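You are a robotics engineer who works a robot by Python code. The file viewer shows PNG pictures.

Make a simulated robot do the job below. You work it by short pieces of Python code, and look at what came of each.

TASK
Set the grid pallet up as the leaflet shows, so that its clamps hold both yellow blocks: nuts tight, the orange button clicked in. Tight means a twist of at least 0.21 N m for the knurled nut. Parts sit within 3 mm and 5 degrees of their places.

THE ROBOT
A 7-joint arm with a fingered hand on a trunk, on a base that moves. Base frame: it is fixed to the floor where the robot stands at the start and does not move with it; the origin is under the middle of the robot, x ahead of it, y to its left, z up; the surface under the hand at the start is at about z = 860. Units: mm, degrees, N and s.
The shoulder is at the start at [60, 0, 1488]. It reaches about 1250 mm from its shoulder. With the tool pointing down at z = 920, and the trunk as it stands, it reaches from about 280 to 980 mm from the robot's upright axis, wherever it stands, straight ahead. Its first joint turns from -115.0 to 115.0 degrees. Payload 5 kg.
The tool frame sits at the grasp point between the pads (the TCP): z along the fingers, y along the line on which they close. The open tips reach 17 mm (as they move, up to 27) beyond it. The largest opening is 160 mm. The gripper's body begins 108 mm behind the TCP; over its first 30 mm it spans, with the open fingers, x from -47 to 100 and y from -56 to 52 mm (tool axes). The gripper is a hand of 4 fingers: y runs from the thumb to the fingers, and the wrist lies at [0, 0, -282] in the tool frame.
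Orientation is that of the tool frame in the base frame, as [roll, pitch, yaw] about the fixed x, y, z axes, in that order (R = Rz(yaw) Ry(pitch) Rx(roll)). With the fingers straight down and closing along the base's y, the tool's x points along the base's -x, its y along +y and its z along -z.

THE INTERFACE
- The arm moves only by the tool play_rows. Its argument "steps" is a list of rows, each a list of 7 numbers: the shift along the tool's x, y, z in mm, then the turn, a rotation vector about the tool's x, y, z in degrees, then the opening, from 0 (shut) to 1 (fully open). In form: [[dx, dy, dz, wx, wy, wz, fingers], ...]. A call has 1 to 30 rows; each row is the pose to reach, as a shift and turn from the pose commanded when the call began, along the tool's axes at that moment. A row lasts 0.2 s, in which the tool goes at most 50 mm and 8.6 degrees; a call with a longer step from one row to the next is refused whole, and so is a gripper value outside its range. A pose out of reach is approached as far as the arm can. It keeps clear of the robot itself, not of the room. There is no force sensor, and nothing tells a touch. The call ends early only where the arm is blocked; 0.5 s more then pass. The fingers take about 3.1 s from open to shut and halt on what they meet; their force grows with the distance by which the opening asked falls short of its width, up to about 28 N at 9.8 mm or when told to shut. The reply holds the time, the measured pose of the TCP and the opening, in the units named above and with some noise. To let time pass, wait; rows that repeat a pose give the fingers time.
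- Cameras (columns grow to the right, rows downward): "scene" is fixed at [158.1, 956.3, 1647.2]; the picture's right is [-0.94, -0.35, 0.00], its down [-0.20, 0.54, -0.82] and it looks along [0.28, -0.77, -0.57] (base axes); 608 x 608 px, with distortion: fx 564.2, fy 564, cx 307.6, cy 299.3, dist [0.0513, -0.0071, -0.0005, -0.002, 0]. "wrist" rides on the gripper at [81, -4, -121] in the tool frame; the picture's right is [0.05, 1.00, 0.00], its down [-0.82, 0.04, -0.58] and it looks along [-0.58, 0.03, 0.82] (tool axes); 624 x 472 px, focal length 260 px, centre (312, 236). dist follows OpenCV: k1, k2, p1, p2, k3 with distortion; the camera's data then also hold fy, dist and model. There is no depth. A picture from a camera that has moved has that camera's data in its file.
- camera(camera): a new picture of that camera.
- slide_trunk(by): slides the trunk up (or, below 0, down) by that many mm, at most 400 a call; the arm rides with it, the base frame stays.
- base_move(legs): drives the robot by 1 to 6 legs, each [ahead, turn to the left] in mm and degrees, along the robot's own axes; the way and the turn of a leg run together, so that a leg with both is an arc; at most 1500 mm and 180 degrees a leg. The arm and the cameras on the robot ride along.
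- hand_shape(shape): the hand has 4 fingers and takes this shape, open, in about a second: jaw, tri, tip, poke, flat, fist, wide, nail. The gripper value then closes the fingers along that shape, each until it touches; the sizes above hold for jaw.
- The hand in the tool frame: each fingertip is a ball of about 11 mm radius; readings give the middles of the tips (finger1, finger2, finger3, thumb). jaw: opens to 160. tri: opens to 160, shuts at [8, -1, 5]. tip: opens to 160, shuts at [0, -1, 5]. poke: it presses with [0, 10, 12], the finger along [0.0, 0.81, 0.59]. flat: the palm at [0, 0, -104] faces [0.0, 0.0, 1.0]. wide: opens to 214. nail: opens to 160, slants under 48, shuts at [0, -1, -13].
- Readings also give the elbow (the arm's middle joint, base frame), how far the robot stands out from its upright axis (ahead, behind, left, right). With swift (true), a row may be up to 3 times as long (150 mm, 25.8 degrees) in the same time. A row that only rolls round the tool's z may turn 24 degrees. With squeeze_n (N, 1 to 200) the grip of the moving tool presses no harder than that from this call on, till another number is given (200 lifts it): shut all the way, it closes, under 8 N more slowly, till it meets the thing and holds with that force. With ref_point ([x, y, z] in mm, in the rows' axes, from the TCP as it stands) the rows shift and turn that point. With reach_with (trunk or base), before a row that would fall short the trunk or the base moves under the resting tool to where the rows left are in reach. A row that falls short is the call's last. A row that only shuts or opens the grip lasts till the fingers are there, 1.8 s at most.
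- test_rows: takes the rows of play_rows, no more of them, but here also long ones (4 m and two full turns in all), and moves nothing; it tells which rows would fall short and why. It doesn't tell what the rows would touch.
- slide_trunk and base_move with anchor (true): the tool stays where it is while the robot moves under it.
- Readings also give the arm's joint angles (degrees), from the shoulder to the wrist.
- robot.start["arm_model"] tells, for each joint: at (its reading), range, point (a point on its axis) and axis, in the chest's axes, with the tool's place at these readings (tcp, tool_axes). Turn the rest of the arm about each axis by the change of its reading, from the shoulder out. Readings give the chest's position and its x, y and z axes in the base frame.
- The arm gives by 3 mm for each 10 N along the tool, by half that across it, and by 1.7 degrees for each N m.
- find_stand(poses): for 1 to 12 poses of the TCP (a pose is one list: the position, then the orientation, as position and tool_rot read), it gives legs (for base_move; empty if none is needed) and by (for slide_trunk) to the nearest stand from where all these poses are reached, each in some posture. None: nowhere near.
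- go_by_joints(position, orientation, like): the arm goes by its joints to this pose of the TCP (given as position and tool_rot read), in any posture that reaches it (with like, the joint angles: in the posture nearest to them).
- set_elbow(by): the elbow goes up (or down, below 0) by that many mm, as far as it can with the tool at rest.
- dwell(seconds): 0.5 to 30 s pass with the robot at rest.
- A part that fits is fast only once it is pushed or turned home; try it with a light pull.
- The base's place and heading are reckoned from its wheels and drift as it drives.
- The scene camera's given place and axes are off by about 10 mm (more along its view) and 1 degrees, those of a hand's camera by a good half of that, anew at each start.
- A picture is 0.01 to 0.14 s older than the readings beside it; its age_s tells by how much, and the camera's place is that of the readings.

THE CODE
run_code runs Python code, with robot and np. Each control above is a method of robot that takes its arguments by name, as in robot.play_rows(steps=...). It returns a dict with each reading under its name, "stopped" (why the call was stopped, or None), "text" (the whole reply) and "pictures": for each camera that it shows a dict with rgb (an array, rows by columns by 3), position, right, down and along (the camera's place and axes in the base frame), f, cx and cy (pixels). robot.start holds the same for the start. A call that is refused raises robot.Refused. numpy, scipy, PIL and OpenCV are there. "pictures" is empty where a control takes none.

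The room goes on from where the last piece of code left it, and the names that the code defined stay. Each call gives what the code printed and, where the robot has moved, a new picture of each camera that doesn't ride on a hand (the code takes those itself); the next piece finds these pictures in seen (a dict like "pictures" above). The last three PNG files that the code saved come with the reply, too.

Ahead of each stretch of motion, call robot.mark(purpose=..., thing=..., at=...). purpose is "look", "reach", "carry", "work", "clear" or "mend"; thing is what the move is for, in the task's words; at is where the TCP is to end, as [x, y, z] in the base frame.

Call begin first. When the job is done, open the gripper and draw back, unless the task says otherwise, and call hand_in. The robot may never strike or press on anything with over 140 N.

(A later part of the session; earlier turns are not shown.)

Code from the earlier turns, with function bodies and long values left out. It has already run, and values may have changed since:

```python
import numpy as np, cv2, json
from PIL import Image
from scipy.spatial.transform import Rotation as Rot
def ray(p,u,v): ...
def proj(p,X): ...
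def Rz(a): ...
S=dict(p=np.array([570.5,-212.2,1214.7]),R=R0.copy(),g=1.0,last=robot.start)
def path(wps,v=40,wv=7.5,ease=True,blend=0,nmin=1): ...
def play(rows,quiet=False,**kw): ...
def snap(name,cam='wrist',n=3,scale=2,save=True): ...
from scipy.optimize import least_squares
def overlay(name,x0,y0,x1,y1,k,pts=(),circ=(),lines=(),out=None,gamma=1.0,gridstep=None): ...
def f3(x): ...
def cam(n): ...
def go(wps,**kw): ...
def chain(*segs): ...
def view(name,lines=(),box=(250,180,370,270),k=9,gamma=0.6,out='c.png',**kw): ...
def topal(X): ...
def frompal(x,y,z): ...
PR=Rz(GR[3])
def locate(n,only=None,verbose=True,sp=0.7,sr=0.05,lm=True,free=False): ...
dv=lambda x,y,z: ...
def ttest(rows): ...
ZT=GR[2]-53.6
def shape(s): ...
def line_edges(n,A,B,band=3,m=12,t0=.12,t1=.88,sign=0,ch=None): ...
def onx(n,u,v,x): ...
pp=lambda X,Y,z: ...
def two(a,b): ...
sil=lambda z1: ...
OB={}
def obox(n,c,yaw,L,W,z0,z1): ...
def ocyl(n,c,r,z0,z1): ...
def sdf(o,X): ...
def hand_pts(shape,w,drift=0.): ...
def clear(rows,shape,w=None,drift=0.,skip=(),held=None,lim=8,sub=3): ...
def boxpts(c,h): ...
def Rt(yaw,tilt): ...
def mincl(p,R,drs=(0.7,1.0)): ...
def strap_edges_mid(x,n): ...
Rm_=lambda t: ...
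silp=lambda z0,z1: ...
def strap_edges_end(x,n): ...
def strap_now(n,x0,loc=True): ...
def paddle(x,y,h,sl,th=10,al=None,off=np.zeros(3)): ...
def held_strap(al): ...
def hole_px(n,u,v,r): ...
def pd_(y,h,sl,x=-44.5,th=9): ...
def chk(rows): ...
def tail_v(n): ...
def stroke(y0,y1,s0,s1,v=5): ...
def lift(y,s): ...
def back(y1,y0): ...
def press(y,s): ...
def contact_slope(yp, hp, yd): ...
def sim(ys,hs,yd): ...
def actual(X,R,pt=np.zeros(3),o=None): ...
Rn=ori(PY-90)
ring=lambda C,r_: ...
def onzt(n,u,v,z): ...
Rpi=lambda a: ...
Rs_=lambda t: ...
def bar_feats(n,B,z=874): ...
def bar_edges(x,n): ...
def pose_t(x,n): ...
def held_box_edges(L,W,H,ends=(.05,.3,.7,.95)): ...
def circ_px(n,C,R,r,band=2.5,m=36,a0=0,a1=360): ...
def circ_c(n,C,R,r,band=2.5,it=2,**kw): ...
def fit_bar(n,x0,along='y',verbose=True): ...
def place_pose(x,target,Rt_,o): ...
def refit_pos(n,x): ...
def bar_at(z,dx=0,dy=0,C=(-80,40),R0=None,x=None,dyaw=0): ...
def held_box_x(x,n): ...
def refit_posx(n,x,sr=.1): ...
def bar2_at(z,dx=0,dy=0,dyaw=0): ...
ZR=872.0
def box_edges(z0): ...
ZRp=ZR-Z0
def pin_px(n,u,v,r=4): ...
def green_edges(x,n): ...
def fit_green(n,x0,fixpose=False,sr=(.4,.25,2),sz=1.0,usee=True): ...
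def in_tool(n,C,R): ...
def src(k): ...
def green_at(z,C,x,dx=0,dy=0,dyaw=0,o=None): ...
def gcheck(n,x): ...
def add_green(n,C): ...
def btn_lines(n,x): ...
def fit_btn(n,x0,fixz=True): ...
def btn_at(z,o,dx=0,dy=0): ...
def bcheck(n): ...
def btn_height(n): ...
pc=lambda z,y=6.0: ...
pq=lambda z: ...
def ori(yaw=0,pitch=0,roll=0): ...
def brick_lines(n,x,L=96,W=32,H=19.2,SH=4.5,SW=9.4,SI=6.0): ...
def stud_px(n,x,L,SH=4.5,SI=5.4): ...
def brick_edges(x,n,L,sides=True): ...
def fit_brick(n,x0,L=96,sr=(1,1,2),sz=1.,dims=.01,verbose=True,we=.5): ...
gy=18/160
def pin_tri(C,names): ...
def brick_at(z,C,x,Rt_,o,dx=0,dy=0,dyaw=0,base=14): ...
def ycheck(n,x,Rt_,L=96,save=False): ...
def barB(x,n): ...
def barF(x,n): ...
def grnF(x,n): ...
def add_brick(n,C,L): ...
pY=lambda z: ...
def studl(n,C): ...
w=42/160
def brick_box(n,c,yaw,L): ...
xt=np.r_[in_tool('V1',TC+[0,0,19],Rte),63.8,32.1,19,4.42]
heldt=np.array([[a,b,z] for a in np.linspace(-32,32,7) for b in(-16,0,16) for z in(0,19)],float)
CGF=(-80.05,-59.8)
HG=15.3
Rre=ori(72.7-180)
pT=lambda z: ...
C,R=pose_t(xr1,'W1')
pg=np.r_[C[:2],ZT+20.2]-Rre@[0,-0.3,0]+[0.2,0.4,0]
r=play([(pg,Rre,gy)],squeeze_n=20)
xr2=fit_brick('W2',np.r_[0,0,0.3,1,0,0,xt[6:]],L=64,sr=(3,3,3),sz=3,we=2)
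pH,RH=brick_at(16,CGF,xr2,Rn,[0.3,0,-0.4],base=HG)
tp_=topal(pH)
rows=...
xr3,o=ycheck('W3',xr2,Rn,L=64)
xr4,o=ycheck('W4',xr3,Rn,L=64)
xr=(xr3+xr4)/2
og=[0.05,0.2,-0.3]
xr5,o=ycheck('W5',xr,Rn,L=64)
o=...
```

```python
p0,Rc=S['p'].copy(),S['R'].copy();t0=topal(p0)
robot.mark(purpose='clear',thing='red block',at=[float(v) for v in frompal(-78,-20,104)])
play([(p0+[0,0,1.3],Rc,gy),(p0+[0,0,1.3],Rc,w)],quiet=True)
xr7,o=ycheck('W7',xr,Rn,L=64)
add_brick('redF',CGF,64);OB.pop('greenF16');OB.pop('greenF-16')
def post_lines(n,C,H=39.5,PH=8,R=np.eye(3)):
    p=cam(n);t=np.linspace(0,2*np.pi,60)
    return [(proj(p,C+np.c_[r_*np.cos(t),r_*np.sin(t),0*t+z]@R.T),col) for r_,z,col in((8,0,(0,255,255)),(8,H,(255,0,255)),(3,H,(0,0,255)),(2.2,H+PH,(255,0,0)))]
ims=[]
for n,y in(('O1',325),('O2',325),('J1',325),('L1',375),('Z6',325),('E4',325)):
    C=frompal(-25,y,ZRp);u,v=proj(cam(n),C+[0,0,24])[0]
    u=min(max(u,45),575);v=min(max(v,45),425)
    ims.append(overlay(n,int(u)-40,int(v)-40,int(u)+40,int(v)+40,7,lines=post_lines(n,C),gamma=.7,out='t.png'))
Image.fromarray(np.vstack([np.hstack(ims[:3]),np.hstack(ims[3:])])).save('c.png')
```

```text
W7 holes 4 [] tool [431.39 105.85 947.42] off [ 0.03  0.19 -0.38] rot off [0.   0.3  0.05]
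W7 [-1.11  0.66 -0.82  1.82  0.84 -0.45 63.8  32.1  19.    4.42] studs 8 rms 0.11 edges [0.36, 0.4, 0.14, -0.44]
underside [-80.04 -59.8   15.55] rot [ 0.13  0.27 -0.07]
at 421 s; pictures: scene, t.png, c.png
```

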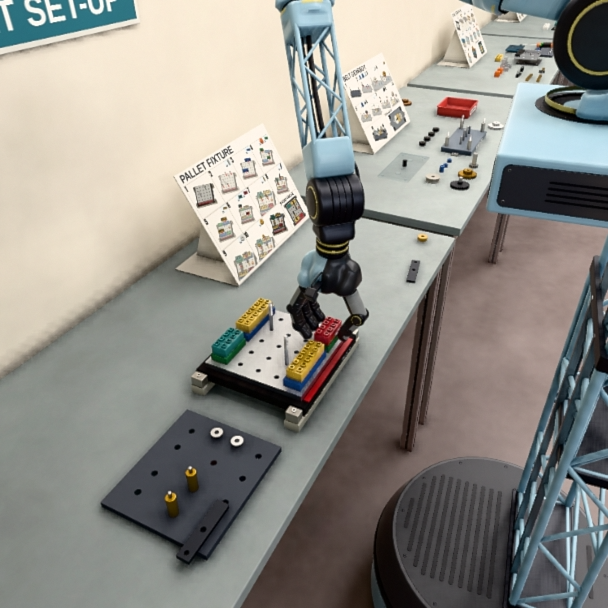

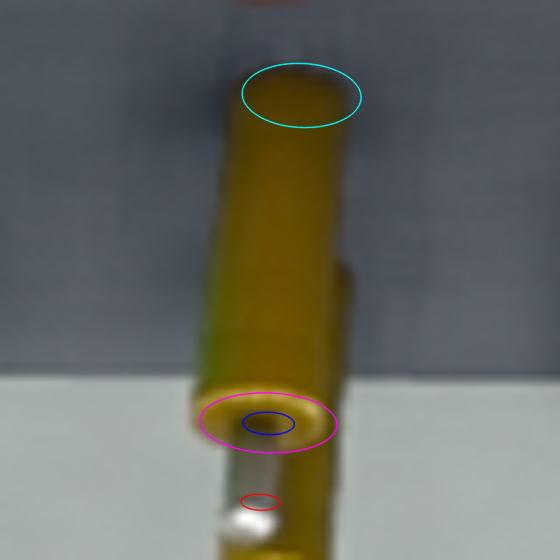

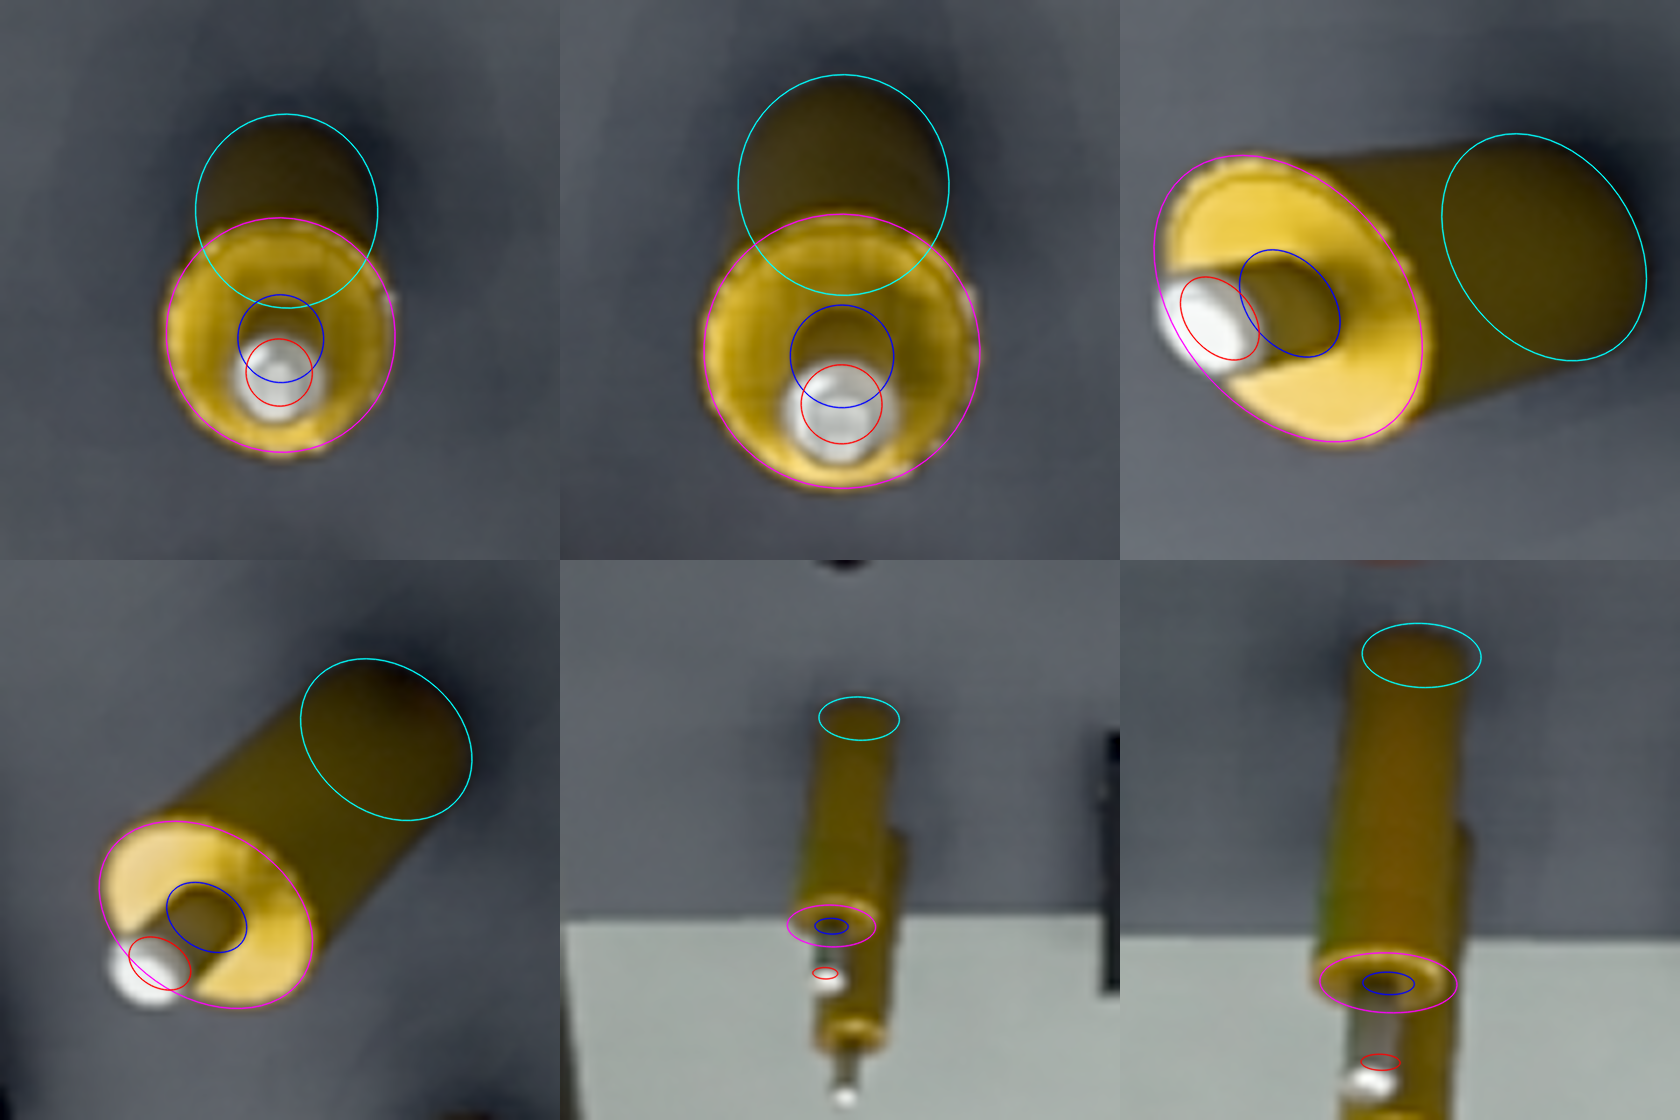

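```python
for k,y in(('post0',325),('post1',375)):
    ocyl(k,frompal(-25,y,0),8,ZR,ZR+39);ocyl(k+'pin',frompal(-25,y,0),3,ZR,ZR+49.5)
pa=frompal(-74,10,106)
rowsA=path([(frompal(t0[0],t0[1],68),Rc,w),(frompal(-78,-40,98),Rn,56/160),(pa,Rn,70/160)],v=30,blend=.6)
clear([(S['p'],S['R'],w)]+rowsA,'jaw',lim=10)
S_=dict(S);S['p'],S['R'],S['g']=pa,Rn,1.0
pP=lambda y,z:frompal(-25,y,ZRp+z)-Rn@[0.4,-1.2,0]
rowsB=path([(frompal(-50,170,90),Rn,100/160),(pP(315,95),Rn,42/160),(pP(325,62),Rn,34/160)],v=27,blend=.8)
S.update(S_)
clear([(pa,Rn,1.)]+rowsB[:4],'tip',w=160,lim=20);clear(rowsB+[(pP(325,29),Rn,30/160)],'tip',drift=1,lim=12);print(len(rowsA),len(rowsB),ttest(rowsA+rowsB))
```

```text
clear: redF-f30 4.0@0, redF-f20 4.2@0, redF-f10 4.5@1, redF-th0 6.5@1, greenF-f10 8.5@0, greenF-f20 8.5@0, greenF-f30 8.6@0, greenF-th0 9.5@0
clear: all >20
clear: post0-th0 6.9@15, post0-f20 7.6@15, tray-thnail 9.8@15, tray-f2nail 10.0@15, post0pin-th0 11.9@15
6 15 every row is in reach
at 421 s; pictures: scene
```

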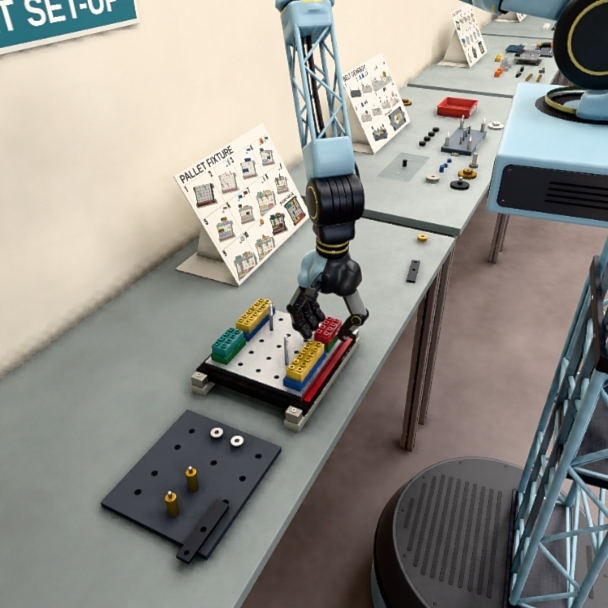

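```python
play(rowsA,quiet=True)
robot.mark(purpose='reach',thing='brass post (right)',at=[float(v) for v in pP(325,29)])
shape('tip')
play(rowsB)
snap('Pa1');o=locate('Pa1')
uv,r_,rms,C=circ_c('Pa1',frompal(-25,325,ZRp+39),np.eye(3),8.0,band=2);print(topal(C),r_,rms)
```

```text
None [[30.5, 115.8, -8.4], [-0.9, 89.3, 6.8], [-30.5, 120.1, -9.4], [-0.3, -88.8, 5.8]]
t 426.8 pos [528.1, 480.0, 934.0] rot [179.9, 0.1, 83.7] open 33.8 q [-17.1, 77.9, 39.6, 92.8, 105.4, -40.4, -76.6]  
   cmd [529.89 480.7  934.  ] err [-1.79 -0.7   0.  ] rot err [-0.11 -0.09 -0.01]
Pa1 holes 1 ['w0', 'w1'] tool [529.99 481.7  934.73] off [0.1  1.   0.73] rot off [-0.08  0.   -0.07]
[-25.32 325.2   -2.72] 7.9168962779228975 0.38234475233827075
at 427 s; pictures: scene, Pa1.png
```

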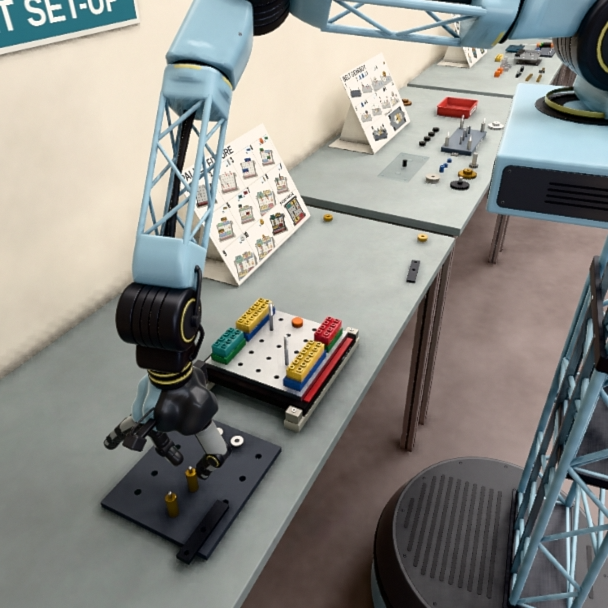

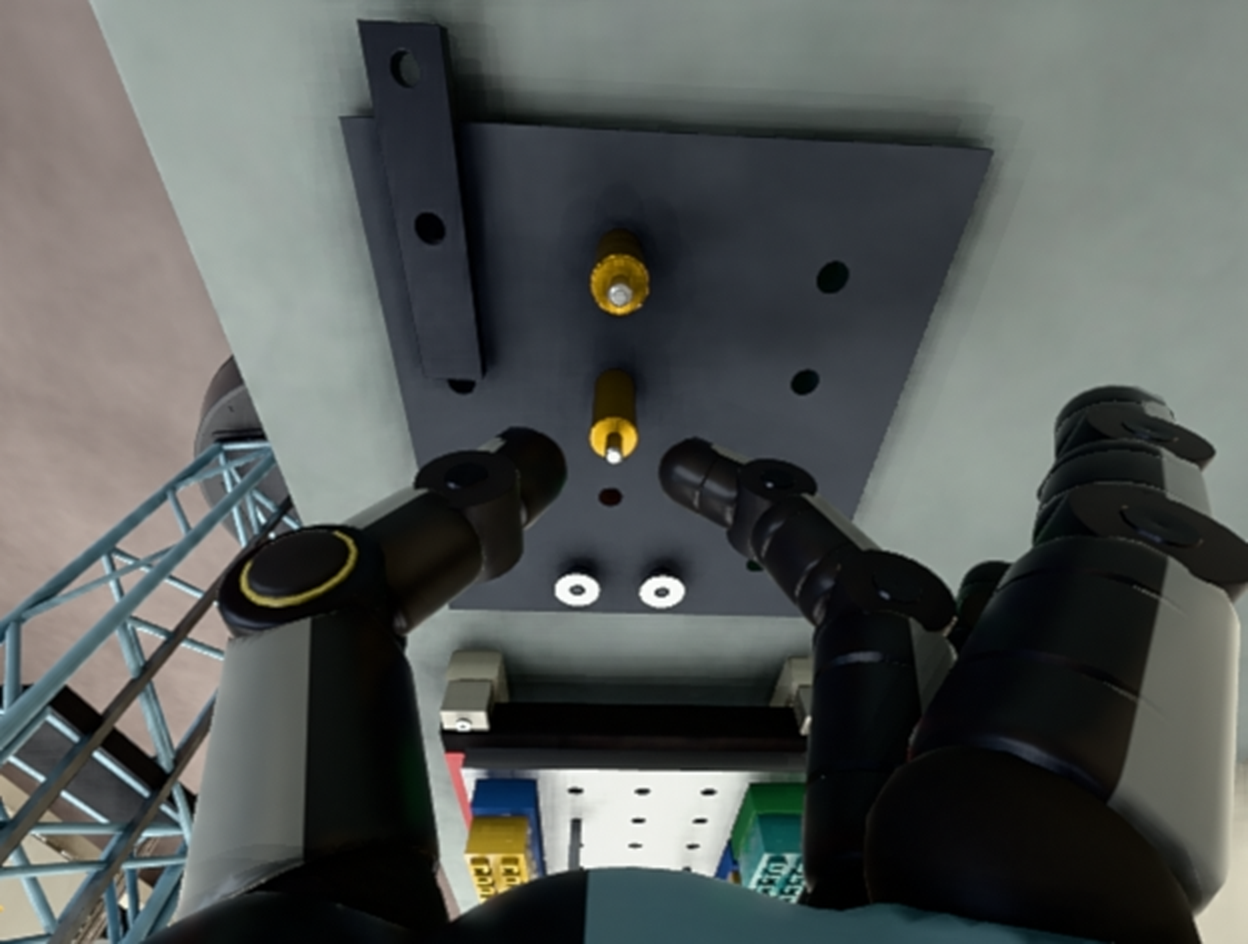

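```python
og=np.array([-0.1,0.4,0.1])
pg=pP(325.1,29)+dv(-0.2,0,0)-og
go([(pg,Rn,26/160)],v=13)
snap('Pa2',save=False);o=locate('Pa2');xp0=np.r_[in_tool('Pa2',frompal(-25.2,325.1,ZRp),Rn)];print(xp0)
r=play([(pg,Rn,0)],squeeze_n=12);print(r['fingertips'])
snap('Pa3',save=False);o=locate('Pa3')
def post_l(n,x):
    o_,R=pose_t(x,n);return post_lines(n,o_,H=39,PH=10,R=R@np.diag([1,-1,-1]))
ims=[overlay(n,270,185,345,285,11,lines=post_l(n,xp0),gamma=.7,out='t.png') for n in('Pa2','Pa3')]
Image.fromarray(np.hstack(ims)).save('c.png')
```

```text
t 428.1 pos [530.6, 481.7, 901.0] rot [179.9, 0.0, 83.7] open 25.9 q [-18.2, 80.8, 38.0, 90.3, 104.1, -38.9, -76.3]  
   cmd [529.8  480.42 900.9 ] err [0.8  1.28 0.1 ] rot err [-0.01 -0.1  -0.01]
Pa2 holes 0 ['w0', 'w1'] tool [530.34 481.02 900.54] off [ 0.54  0.59 -0.36] rot off [-0.13 -0.06 -0.18]
[ 0.19 -1.85 28.54  0.07  0.12 -0.18]
t 429.6 pos [530.7, 481.5, 900.5] rot [179.9, 0.0, 83.7] open 12.4 q [-18.2, 80.8, 37.9, 90.4, 104.1, -38.8, -76.3]  
   cmd [529.8  480.42 900.9 ] err [ 0.9   1.08 -0.4 ] rot err [-0.01 -0.1  -0.01]
[[29.6, 114.0, -5.5], [-1.1, 16.4, 6.0], [-29.7, 112.7, -5.5], [0.0, -18.1, 3.6]]
Pa3 holes 0 ['w0', 'w1'] tool [530.34 480.86 899.98] off [ 0.53  0.44 -0.92] rot off [-0.12 -0.06 -0.19]
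at 430 s; pictures: scene, t.png, c.png
```

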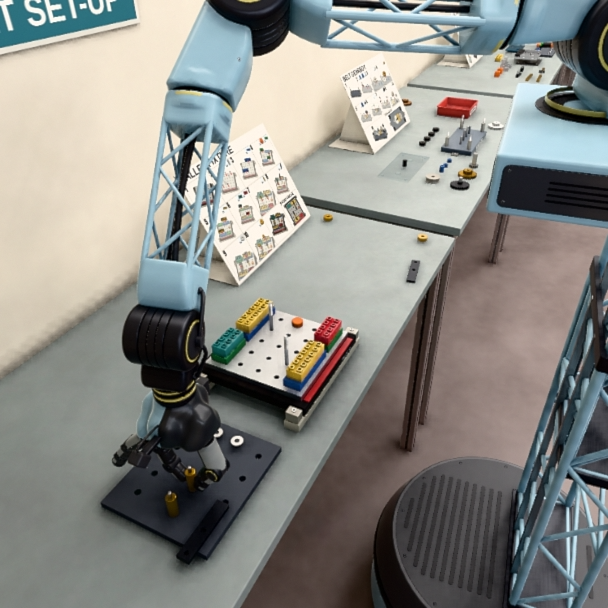

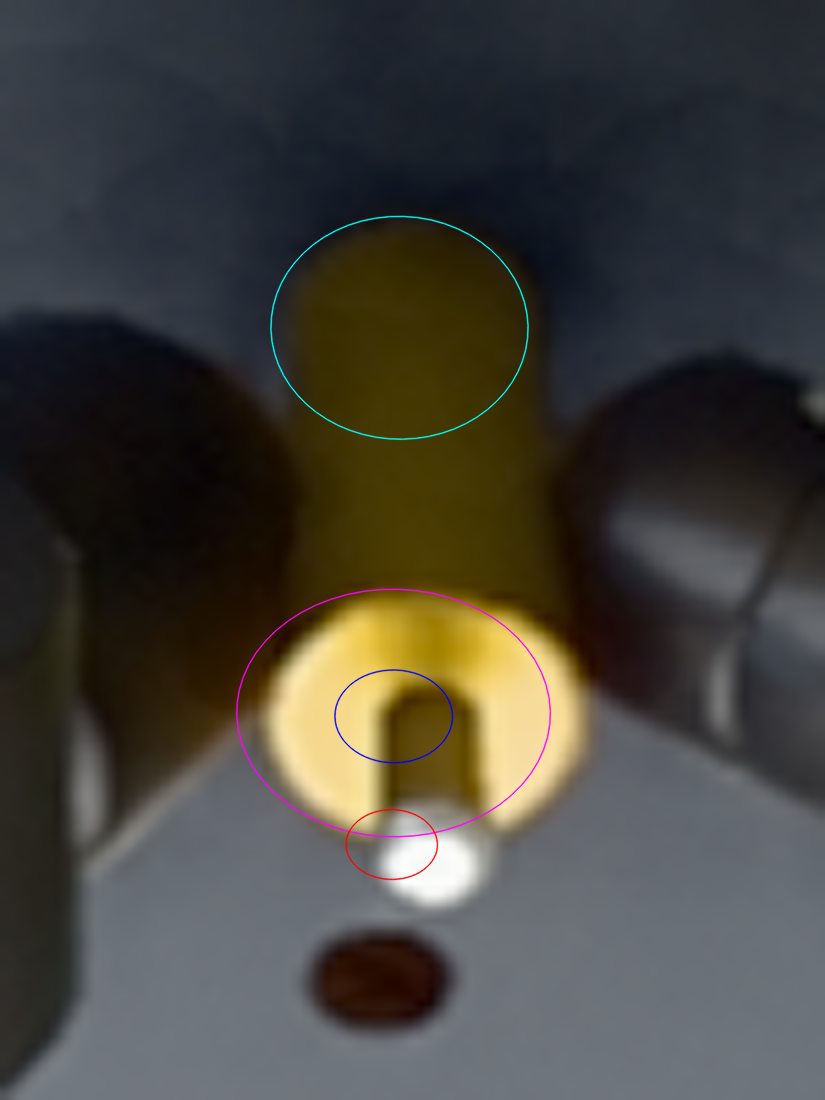

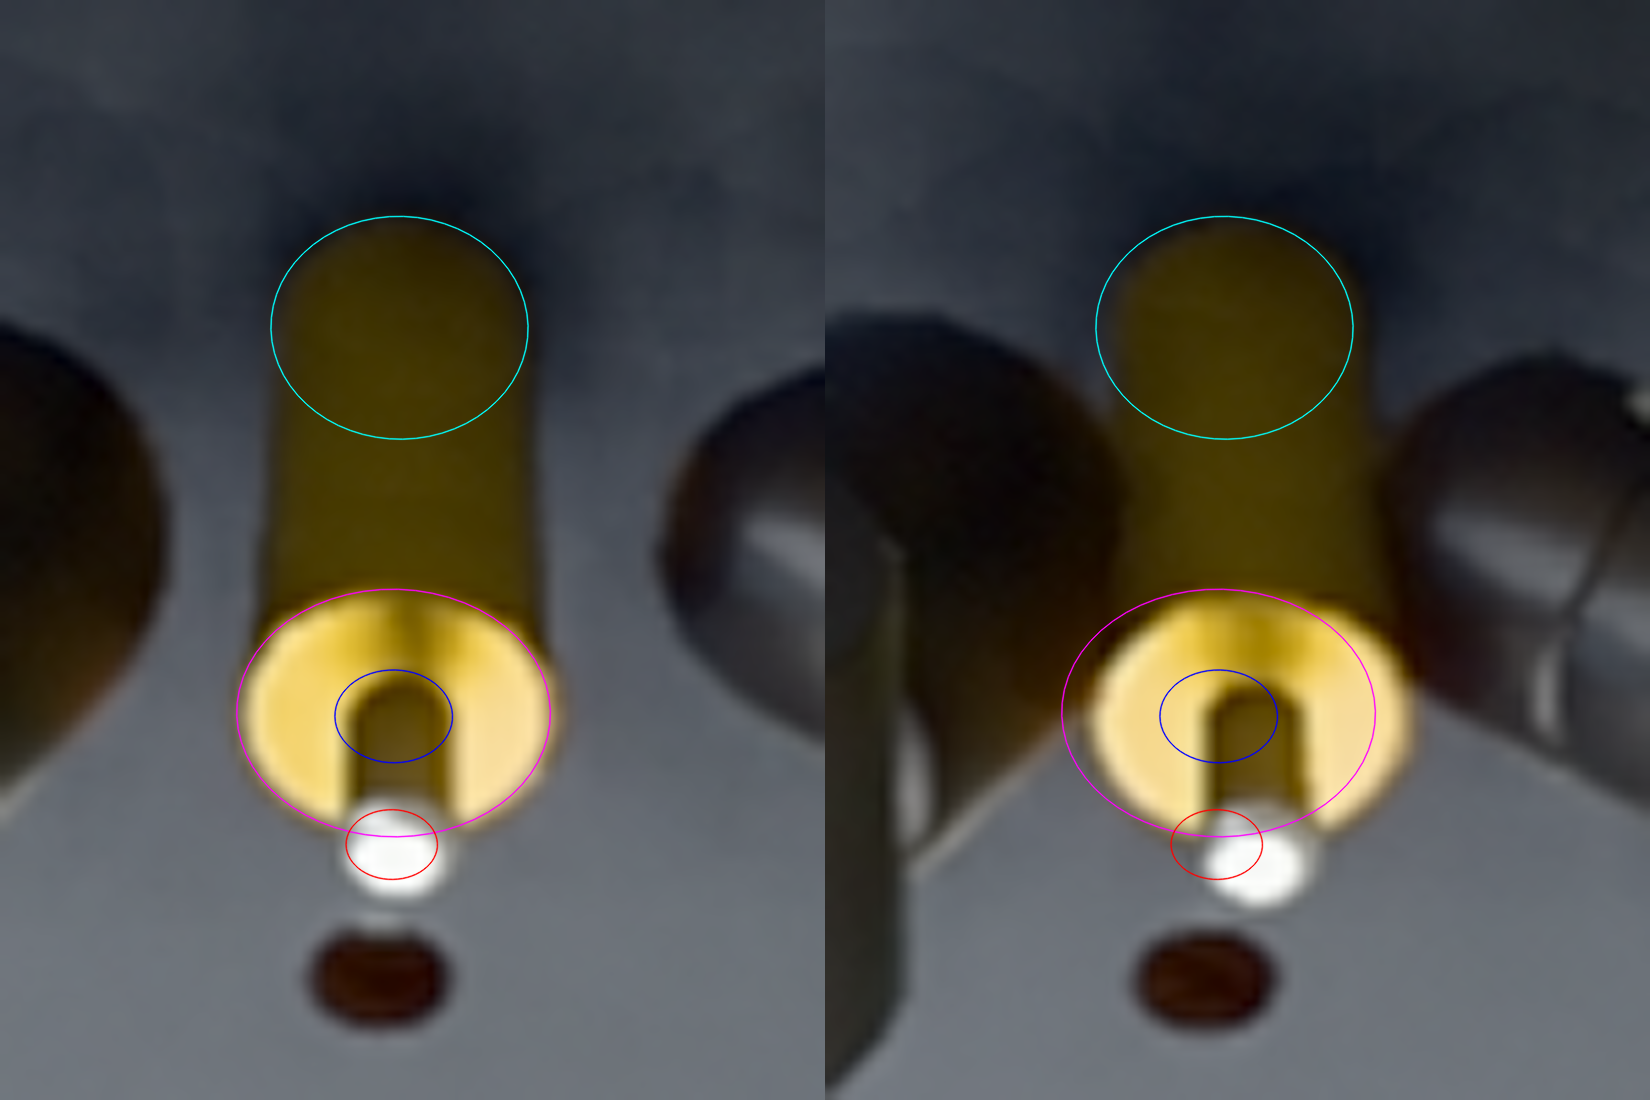

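```python
def post_obs(n,x):
    o_,R=pose_t(x,n);p=cam(n)
    top=np.vstack([circ_px(n,o_+R@[0,0,-39],R,7.9,band=2.2,m=14,a0=a0,a1=a1) for a0,a1 in((20,140),(-140,-20))])
    bot=circ_px(n,o_,R,7.9,band=2.2,m=30,a0=-80,a1=85)
    sides=[line_edges(n,o_+R@[0,s*7.9,0],o_+R@[0,s*7.9,-12],2.2,m=6,t0=.05,t1=.7) for s in(-1,1)]
    u,v=proj(p,o_+R@[0,0,-50.3])[0]
    ps=[line_edges(n,o_+R@[0,s*2.6,-39],o_+R@[0,s*2.6,-46],1.8,m=5,t0=.1,t1=.8) for s in(-1,1)]
    return top,bot,sides,ps
def fit_post(n,x0,sz=.3,verbose=True):
    "x: foot centre and tilt in the tool frame"
    x0=np.array(x0,float);x=np.r_[x0[:5],7.9,7.9,2.6];p=cam(n)
    def plane(U,C,R):
        out=[]
        for u,v in U:
            q,d=ray(p,u,v);out.append((q+d*((C-q)@R[:,2])/(d@R[:,2])-C)@R[:,:2])
        return np.array(out)
    def axd(U,C,R):
        out=[]
        for u,v in U:
            q,d=ray(p,u,v);nn=np.cross(d,R[:,2]);out.append(abs((q-C)@nn)/np.linalg.norm(nn))
        return np.array(out)
    for it in range(2):
        top,bot,sides,ps=post_obs(n,np.r_[x[:5],0]);sd=np.vstack([s for s in sides if len(s)]);pn=np.vstack([s for s in ps if len(s)])
        def f(x_):
            o_,R=pose_t(np.r_[x_[:5],0],n)
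            return np.concatenate([(np.linalg.norm(plane(top,o_+R@[0,0,-39],R),axis=1)-x_[5])/.12,(np.linalg.norm(plane(bot,o_,R),axis=1)-x_[6])/.12,(axd(sd,o_,R)-x_[6])/.12,(axd(pn,o_,R)-x_[7])/.15,[(x_[2]-x0[2])/sz]])
        o=least_squares(f,x,loss='soft_l1');x=o.x
    R=Rot.from_rotvec([x[3],x[4],0],degrees=True).as_matrix()
    if verbose: print(n,x.round(2),'n',len(top),len(bot),len(sd),len(pn),'rms',round(float(np.sqrt(np.mean(o.fun**2))*.12),2),'peg tip',(x[:3]+R@[0,0,10]).round(2))
    return np.r_[x[:5],0]
xp2=fit_post('Pa2',xp0,sz=.05);xp3=fit_post('Pa3',xp0+[0,1,-.2,.8,0,0],sz=.05)
OB.pop('post0');OB.pop('post0pin')
Rpa=Rz(-70)@Rn
pH,RH=place_pose(xp3,frompal(0,-40,20),Rpa,np.array([0.1,0,-0.3]));tp_=topal(pH)
rows=chain(([(pg+[0,0,16],Rn,0)],dict(v=6,ease=False)),([(frompal(-22,305,50),Rz(-4)@Rn,0),(frompal(-5,170,112),Rz(-25)@Rn,0),(frompal(0,0,114),Rz(-64)@Rn,0),(frompal(tp_[0],tp_[1],92),RH,0),(pH,RH,0)],dict(v=34,blend=.7)))
heldp=np.array([[8*np.cos(a),8*np.sin(a),z] for a in np.arange(8)*np.pi/4 for z in(0,28.3)]+[[0,0,39]])
clear(rows[3:]+[(pH-[0,0,20],RH,0)],'tip',w=13,drift=1,held=heldp,lim=14);clear([(pH-[0,0,20],RH,0),(pH+[0,0,20],RH,0)],'tip',w=28,drift=1,lim=14);print(len(rows),ttest(rows))
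```

```text
Pa2 [-0.35 -1.45 28.54 -0.16 -0.54  7.72  8.04  2.75] n 28 30 12 10 rms 0.16 peg tip [-0.44 -1.42 38.54]
Pa3 [-0.06 -0.9  28.34  1.1   0.02  7.82  7.93  2.64] n 28 30 12 10 rms 0.19 peg tip [-0.06 -1.1  38.34]
clear: plate-held -3.7@16, frame-held 1.7@16, orange-f20 5.9@16, plate-thnail 9.0@16, plate-f2nail 10.0@16, yelB-f11 12.5@16
clear: orange-f20 2.2@0, plate-thnail 8.9@0, plate-f2nail 10.1@0, yelB-f11 12.5@0, stud1-th2 12.7@0
19 every row is in reach
at 430 s; pictures: scene
```

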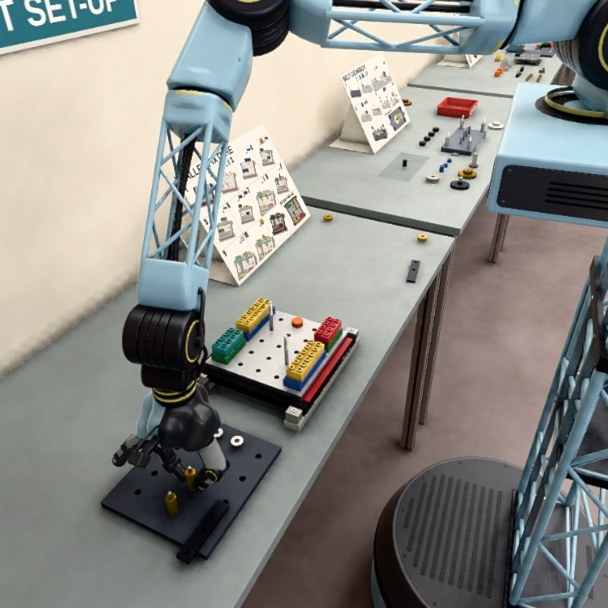

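```python
robot.mark(purpose='carry',thing='brass post (right)',at=[float(v) for v in pH-[0,0,20]])
r=play(rows);print(r['fingertips'])
def pcheck(n,x,save=False):
    snap(n,save=save);o=locate(n);x_=fit_post(n,x,sz=.05);C,R=pose_t(x_,n);print('foot',topal(C).round(2),'peg tip',topal(C+R@[0,0,10]).round(2),'axis',(PR.T@-R[:,2]*57.3)[:2].round(2),S['last']['opening']);return x_,o
xp4,o=pcheck('Pa4',xp3,save=True)
view('Pa4',post_l('Pa4',xp4),box=(270,175,345,285),k=11,gamma=.7)
```

```text
t 433.9 pos [512.9, 116.3, 963.3] rot [178.9, 0.2, 14.0] open 12.4 q [1.3, 61.2, 17.1, 124.0, 76.3, -16.5, 7.3]  
   cmd [513.63 115.36 962.37] err [-0.73  0.94  0.93] rot err [-0.04  0.18  0.29]
[[29.8, 94.9, 4.9], [-1.1, 16.4, 6.0], [-30.3, 94.7, 4.3], [0.0, -18.1, 3.6]]
Pa4 holes 8 [] tool [513.02 115.77 962.19] off [-0.61  0.41 -0.18] rot off [0.03 0.36 0.25]
Pa4 [ 0.68 -0.88 28.34  1.79  0.83  7.71  7.64  2.82] n 28 25 12 10 rms 0.4 peg tip [ 0.83 -1.2  38.33]
foot [ -0.23 -39.44  20.12] peg tip [ -0.2  -39.28  10.12] axis [-0.16 -0.92] 12.4
at 434 s; pictures: scene, Pa4.png, c.png
```

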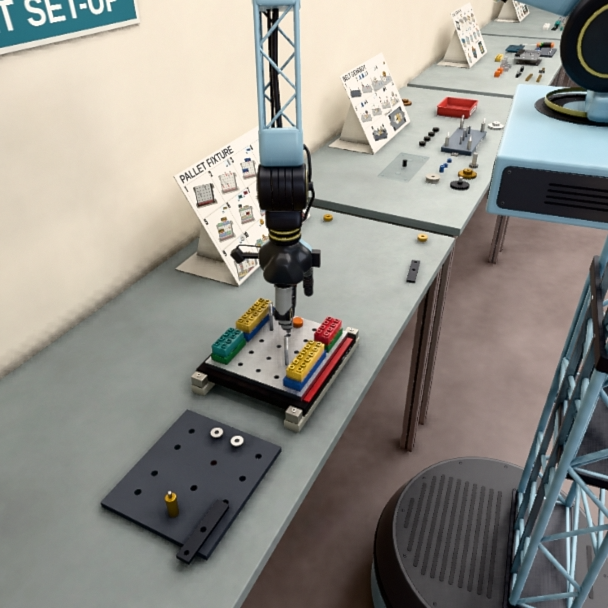

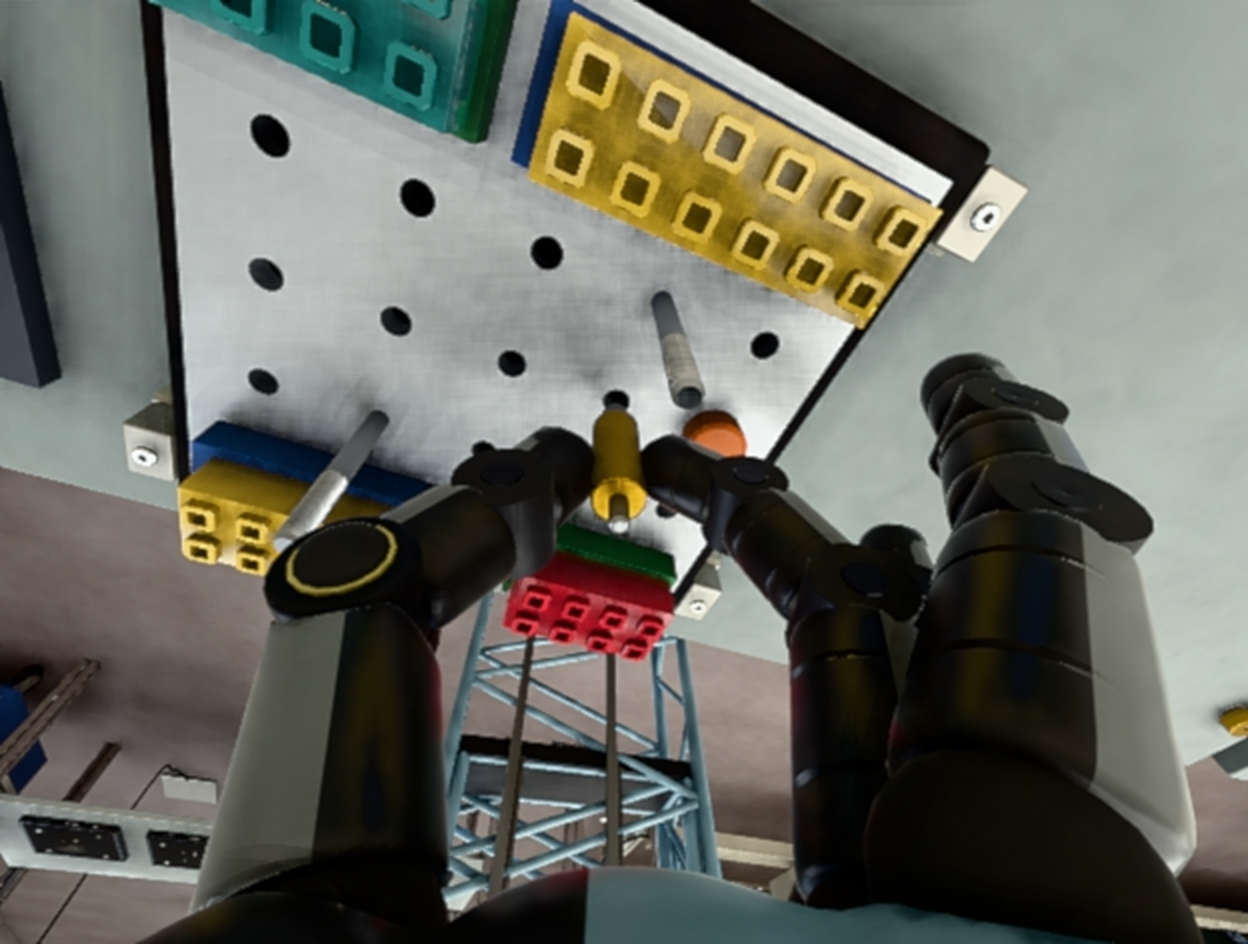

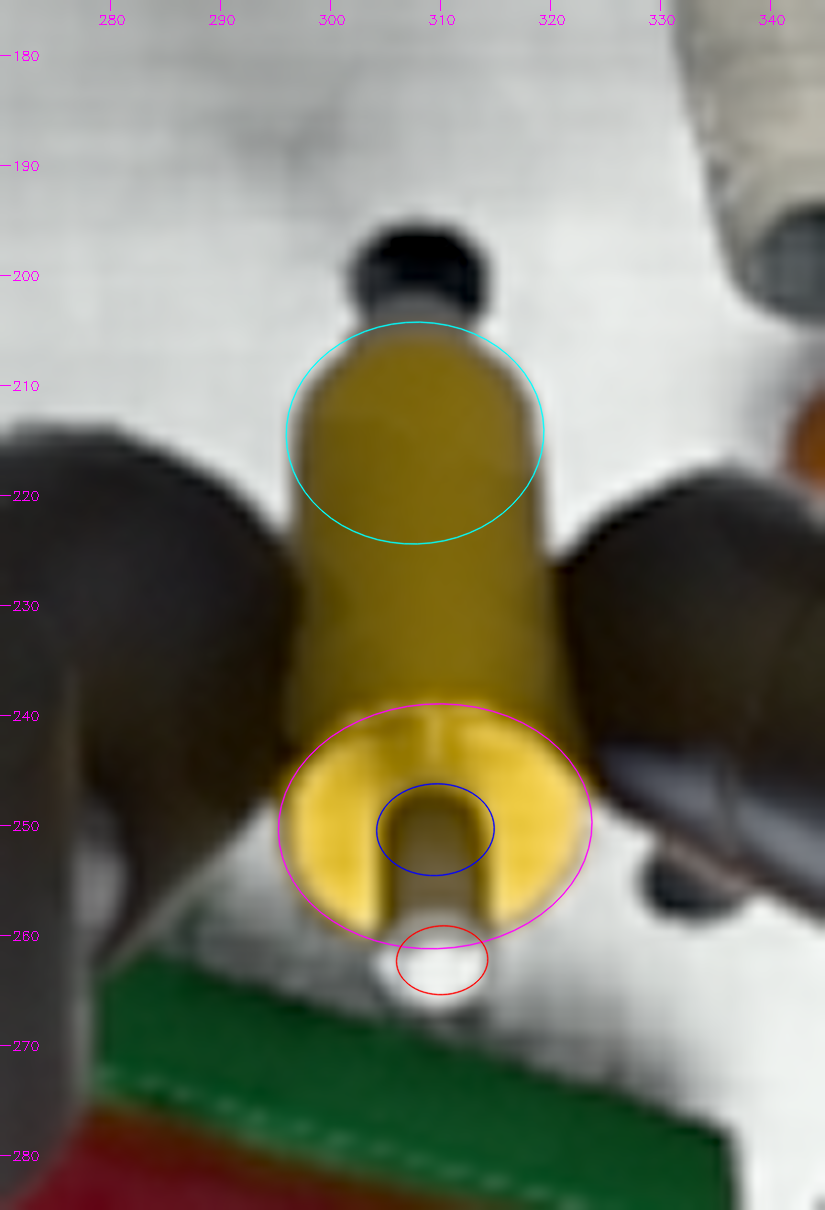

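```python
def post_obs(n,x):
    o_,R=pose_t(x,n);p=cam(n)
    top=np.vstack([circ_px(n,o_+R@[0,0,-39],R,7.9,band=2.2,m=14,a0=a0,a1=a1) for a0,a1 in((20,140),(-140,-20))])
    bot=np.vstack([circ_px(n,o_,R,7.8,band=1.8,m=12,a0=a0,a1=a1) for a0,a1 in((40,88),(-84,-36))])
    sides=[line_edges(n,o_+R@[0,s*7.9,0],o_+R@[0,s*7.9,-12],2.2,m=6,t0=.05,t1=.7) for s in(-1,1)]
    ps=[line_edges(n,o_+R@[0,s*2.6,-39],o_+R@[0,s*2.6,-46],1.8,m=5,t0=.1,t1=.8) for s in(-1,1)]
    return top,bot,sides,ps
for n in('Pa2','Pa3','Pa4'): x_=fit_post(n,xp0 if n=='Pa2' else xp3,sz=.05)
xp=np.array([0.05,-0.9,28.3,1.5,0.1,0])
def post_at(z,C,x,Rt_,o): return place_pose(x,frompal(*C,z),Rt_,np.array(o))
og=[-0.2,0.15,-0.3]
go([post_at(13.5,(0,-40),xp,Rpa,og)+(0,)],v=3.5)
xp5,o=pcheck('Pa5',xp);C,R=pose_t(xp,'Pa5');print(topal(C+R@[0,0,10]))
view('Pa5',post_l('Pa5',xp)+[(proj(cam('Pa5'),frompal(0,-40,0)+5.15*np.c_[np.cos(np.linspace(0,6.3,50)),np.sin(np.linspace(0,6.3,50)),np.zeros(50)]),(0,255,0))],box=(280,185,335,235),k=18,gamma=.7)
```

```text
Pa2 [-0.6  -1.42 28.54 -0.2  -0.9   7.71  8.12  2.75] n 28 24 12 10 rms 0.16 peg tip [-0.76 -1.39 38.54]
Pa3 [ 0.01 -0.91 28.34  1.12  0.12  7.82  7.9   2.64] n 28 24 12 10 rms 0.2 peg tip [ 0.03 -1.11 38.34]
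Pa4 [ 0.4  -0.86 28.34  1.76  0.45  7.7   7.69  2.82] n 28 24 12 10 rms 0.28 peg tip [ 0.48 -1.17 38.33]
t 434.9 pos [513.9, 117.5, 955.5] rot [178.3, 0.3, 13.5] open 12.4 q [1.3, 62.1, 17.4, 123.5, 75.3, -17.5, 8.8]  
   cmd [513.82 115.39 955.83] err [ 0.08  2.11 -0.33] rot err [-0.24  0.15 -0.2 ]
Pa5 holes 7 [] tool [513.51 116.9  955.28] off [-0.3   1.51 -0.56] rot off [-0.01  0.14 -0.2 ]
Pa5 [ 0.55 -0.88 28.3   1.86  0.62  7.67  7.66  2.83] n 28 24 12 10 rms 0.25 peg tip [ 0.66 -1.2  38.29]
foot [  0.16 -38.52  13.25] peg tip [  0.2  -38.43   3.25] axis [-0.23 -0.49] 12.4
[ -0.35 -38.67   3.24]
at 435 s; pictures: scene, c.png
```

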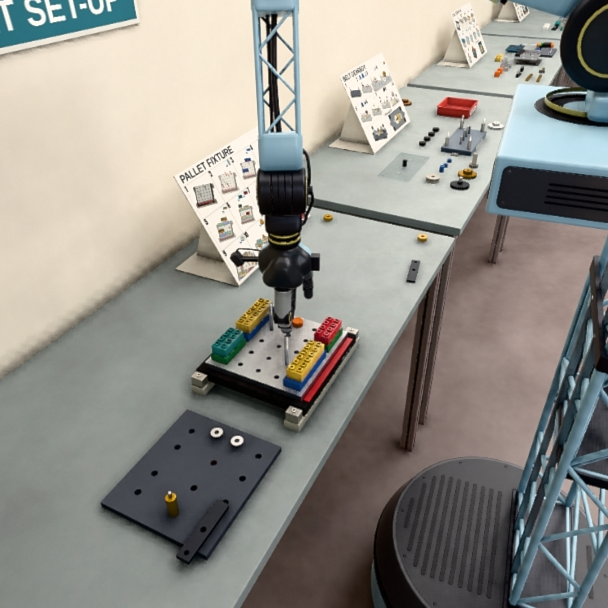

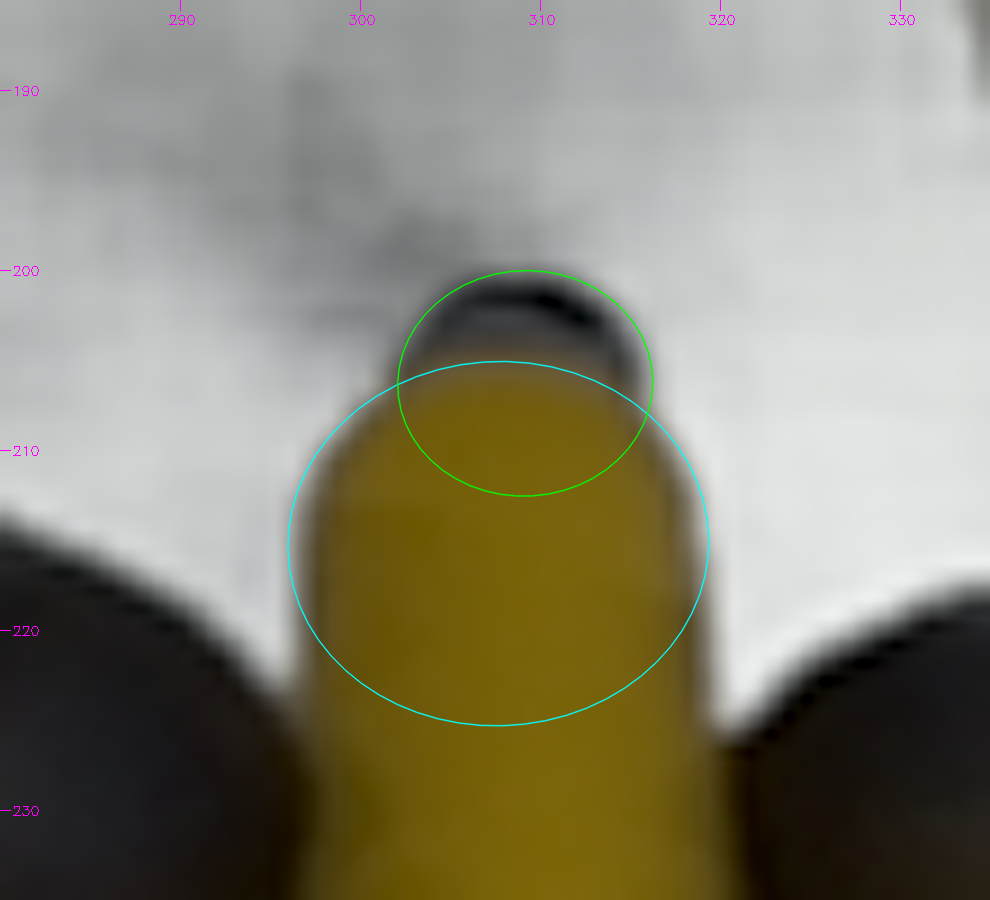

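```python
xp=np.array([0.3,-0.9,28.3,1.7,0.35,0])
og=[-0.3,1.2,-0.5]
play([post_at(z,(0,-40),xp,Rpa,og)+(0,) for z in(13,12.5)])
xp6,o=pcheck('Pa6',xp);C,R=pose_t(xp,'Pa6');print(topal(C+R@[0,0,10]))
```

```text
t 435.7 pos [512.9, 114.6, 953.7] rot [178.3, 0.3, 13.5] open 12.4 q [1.5, 62.3, 17.4, 123.5, 74.9, -17.5, 9.0]  
   cmd [513.77 114.4  955.03] err [-0.87  0.2  -1.33] rot err [ 0.01 -0.05 -0.2 ]
Pa6 holes 7 [] tool [513.55 114.92 954.62] off [-0.22  0.52 -0.41] rot off [ 0.16 -0.07 -0.23]
Pa6 [ 0.61 -0.89 28.3   1.73  0.96  7.82  7.66  2.83] n 28 24 12 10 rms 0.24 peg tip [ 0.78 -1.2  38.29]
foot [  0.47 -40.49  12.59] peg tip [  0.58 -40.42   2.59] axis [-0.62 -0.41] 12.4
[  0.19 -40.56   2.59]
at 436 s; pictures: scene
```

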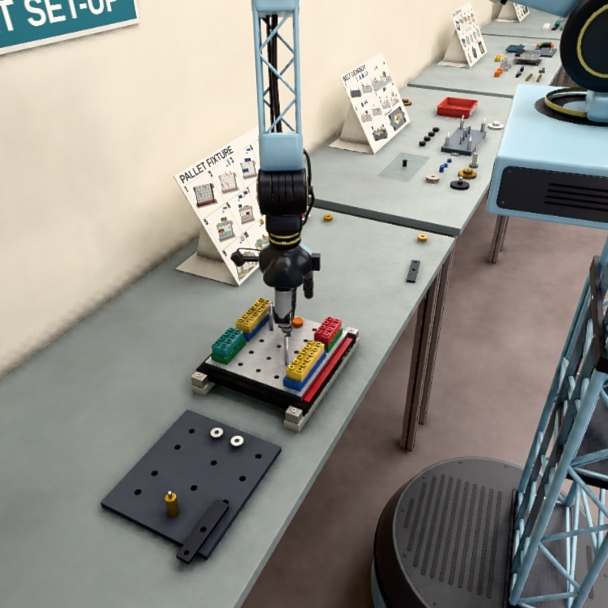

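```python
og=[-0.2,0.6,-0.4]
play([post_at(z,(0,-40),xp,Rpa,og)+(0,) for z in(11.5,10,8.5,7)])
xp7,o=pcheck('Pa7',xp)
view('Pa7',post_l('Pa7',xp),box=(270,175,345,285),k=9,gamma=.7)
```

```text
t 436.8 pos [515.4, 116.0, 949.3] rot [178.3, 0.3, 13.5] open 12.4 q [1.6, 63.1, 17.5, 123.1, 74.1, -17.9, 9.6]  
   cmd [513.67 115.   949.43] err [ 1.73  1.   -0.13] rot err [ 0.01 -0.05 -0.2 ]
Pa7 holes 8 [] tool [513.66 115.57 948.34] off [-0.01  0.57 -1.09] rot off [ 0.24 -0.08 -0.18]
Pa7 [ 0.72 -0.96 28.3   1.8   1.14  7.83  7.69  2.83] n 28 24 12 10 rms 0.28 peg tip [ 0.92 -1.27 38.29]
foot [  0.59 -39.69   6.31] peg tip [  0.72 -39.59  -3.69] axis [-0.76 -0.61] 12.4
at 437 s; pictures: scene, c.png
```

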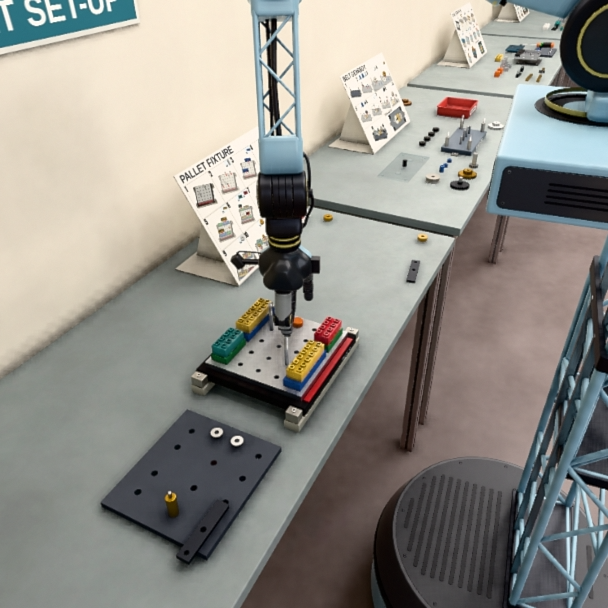

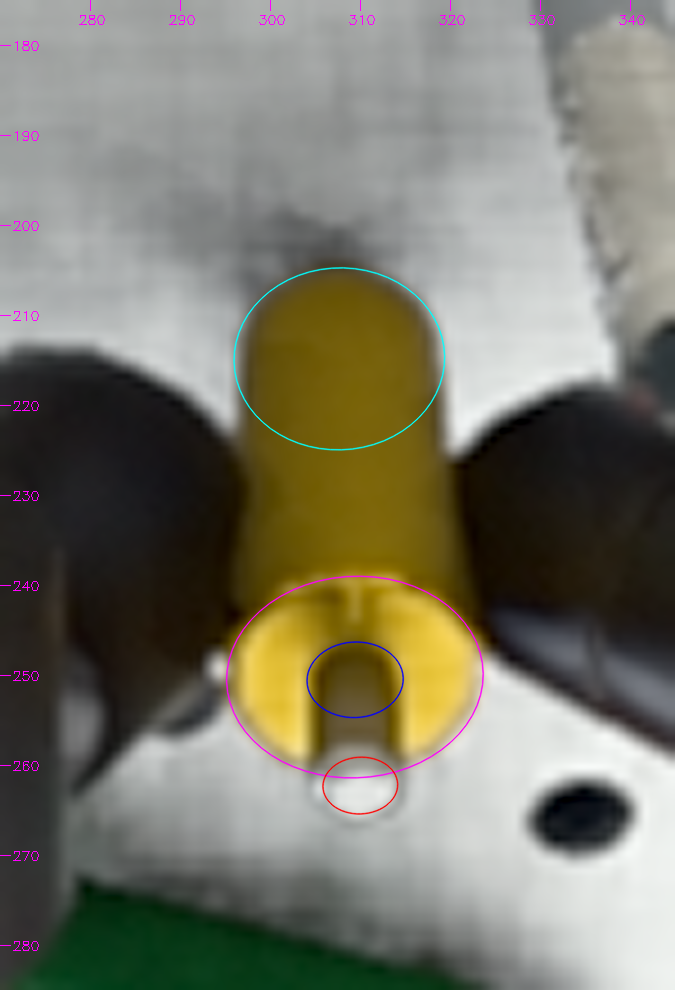

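```python
og=[-0.1,0.6,-0.6]
play([post_at(z,(0,-40),xp,Rpa,og)+(0,) for z in(4.5,2,0,-2.5)])
xp8,o=pcheck('Pa8',xp)
p0,Rc=S['p'].copy(),S['R'].copy();t0=topal(p0)
robot.mark(purpose='clear',thing='brass post (right)',at=[float(v) for v in frompal(t0[0],t0[1],95)])
play([(p0+[0,0,2.3],Rc,0),(p0+[0,0,2.3],Rc,23/160)],quiet=True)
snap('Pa9',save=False);locate('Pa9');x_=fit_post('Pa9',np.r_[in_tool('Pa9',frompal(0,-40,0),Rpa)[:5],0],sz=.05);C,R=pose_t(x_,'Pa9');print(topal(C),topal(C-R[:,2]*39))
view('Pa9',post_lines('Pa9',frompal(0,-40,0),H=39,PH=10),box=(270,175,345,285),k=9,gamma=.7)
```

```text
t 437.8 pos [513.1, 114.9, 943.0] rot [178.3, 0.3, 13.5] open 12.4 q [1.9, 64.0, 17.7, 122.6, 72.9, -18.2, 10.4]  
   cmd [513.57 115.   940.13] err [-0.47 -0.1   2.87] rot err [ 0.01 -0.05 -0.2 ]
Pa8 holes 9 [] tool [513.79 115.51 941.43] off [0.22 0.51 1.3 ] rot off [ 0.24 -0.09 -0.22]
Pa8 [ 1.78 -1.2  28.3   2.32  3.25  7.88  7.79  2.86] n 26 24 12 10 rms 0.37 peg tip [ 2.35 -1.61 38.27]
foot [  1.64 -39.14  -0.61] peg tip [  2.1  -38.83 -10.6 ] axis [-2.58 -1.81] 12.4
Pa9 holes 7 [] tool [513.98 115.56 941.55] off [ 0.41  0.56 -0.89] rot off [ 0.24 -0.12 -0.2 ]
Pa9 [ 0.45 -0.89 27.81  1.6   0.41  8.01  7.74  2.84] n 26 24 12 10 rms 0.34 peg tip [ 0.52 -1.17 37.81]
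[  0.7 -39.8  -0. ] [  0.57 -39.93  39.  ]
at 439 s; pictures: scene, c.png
```

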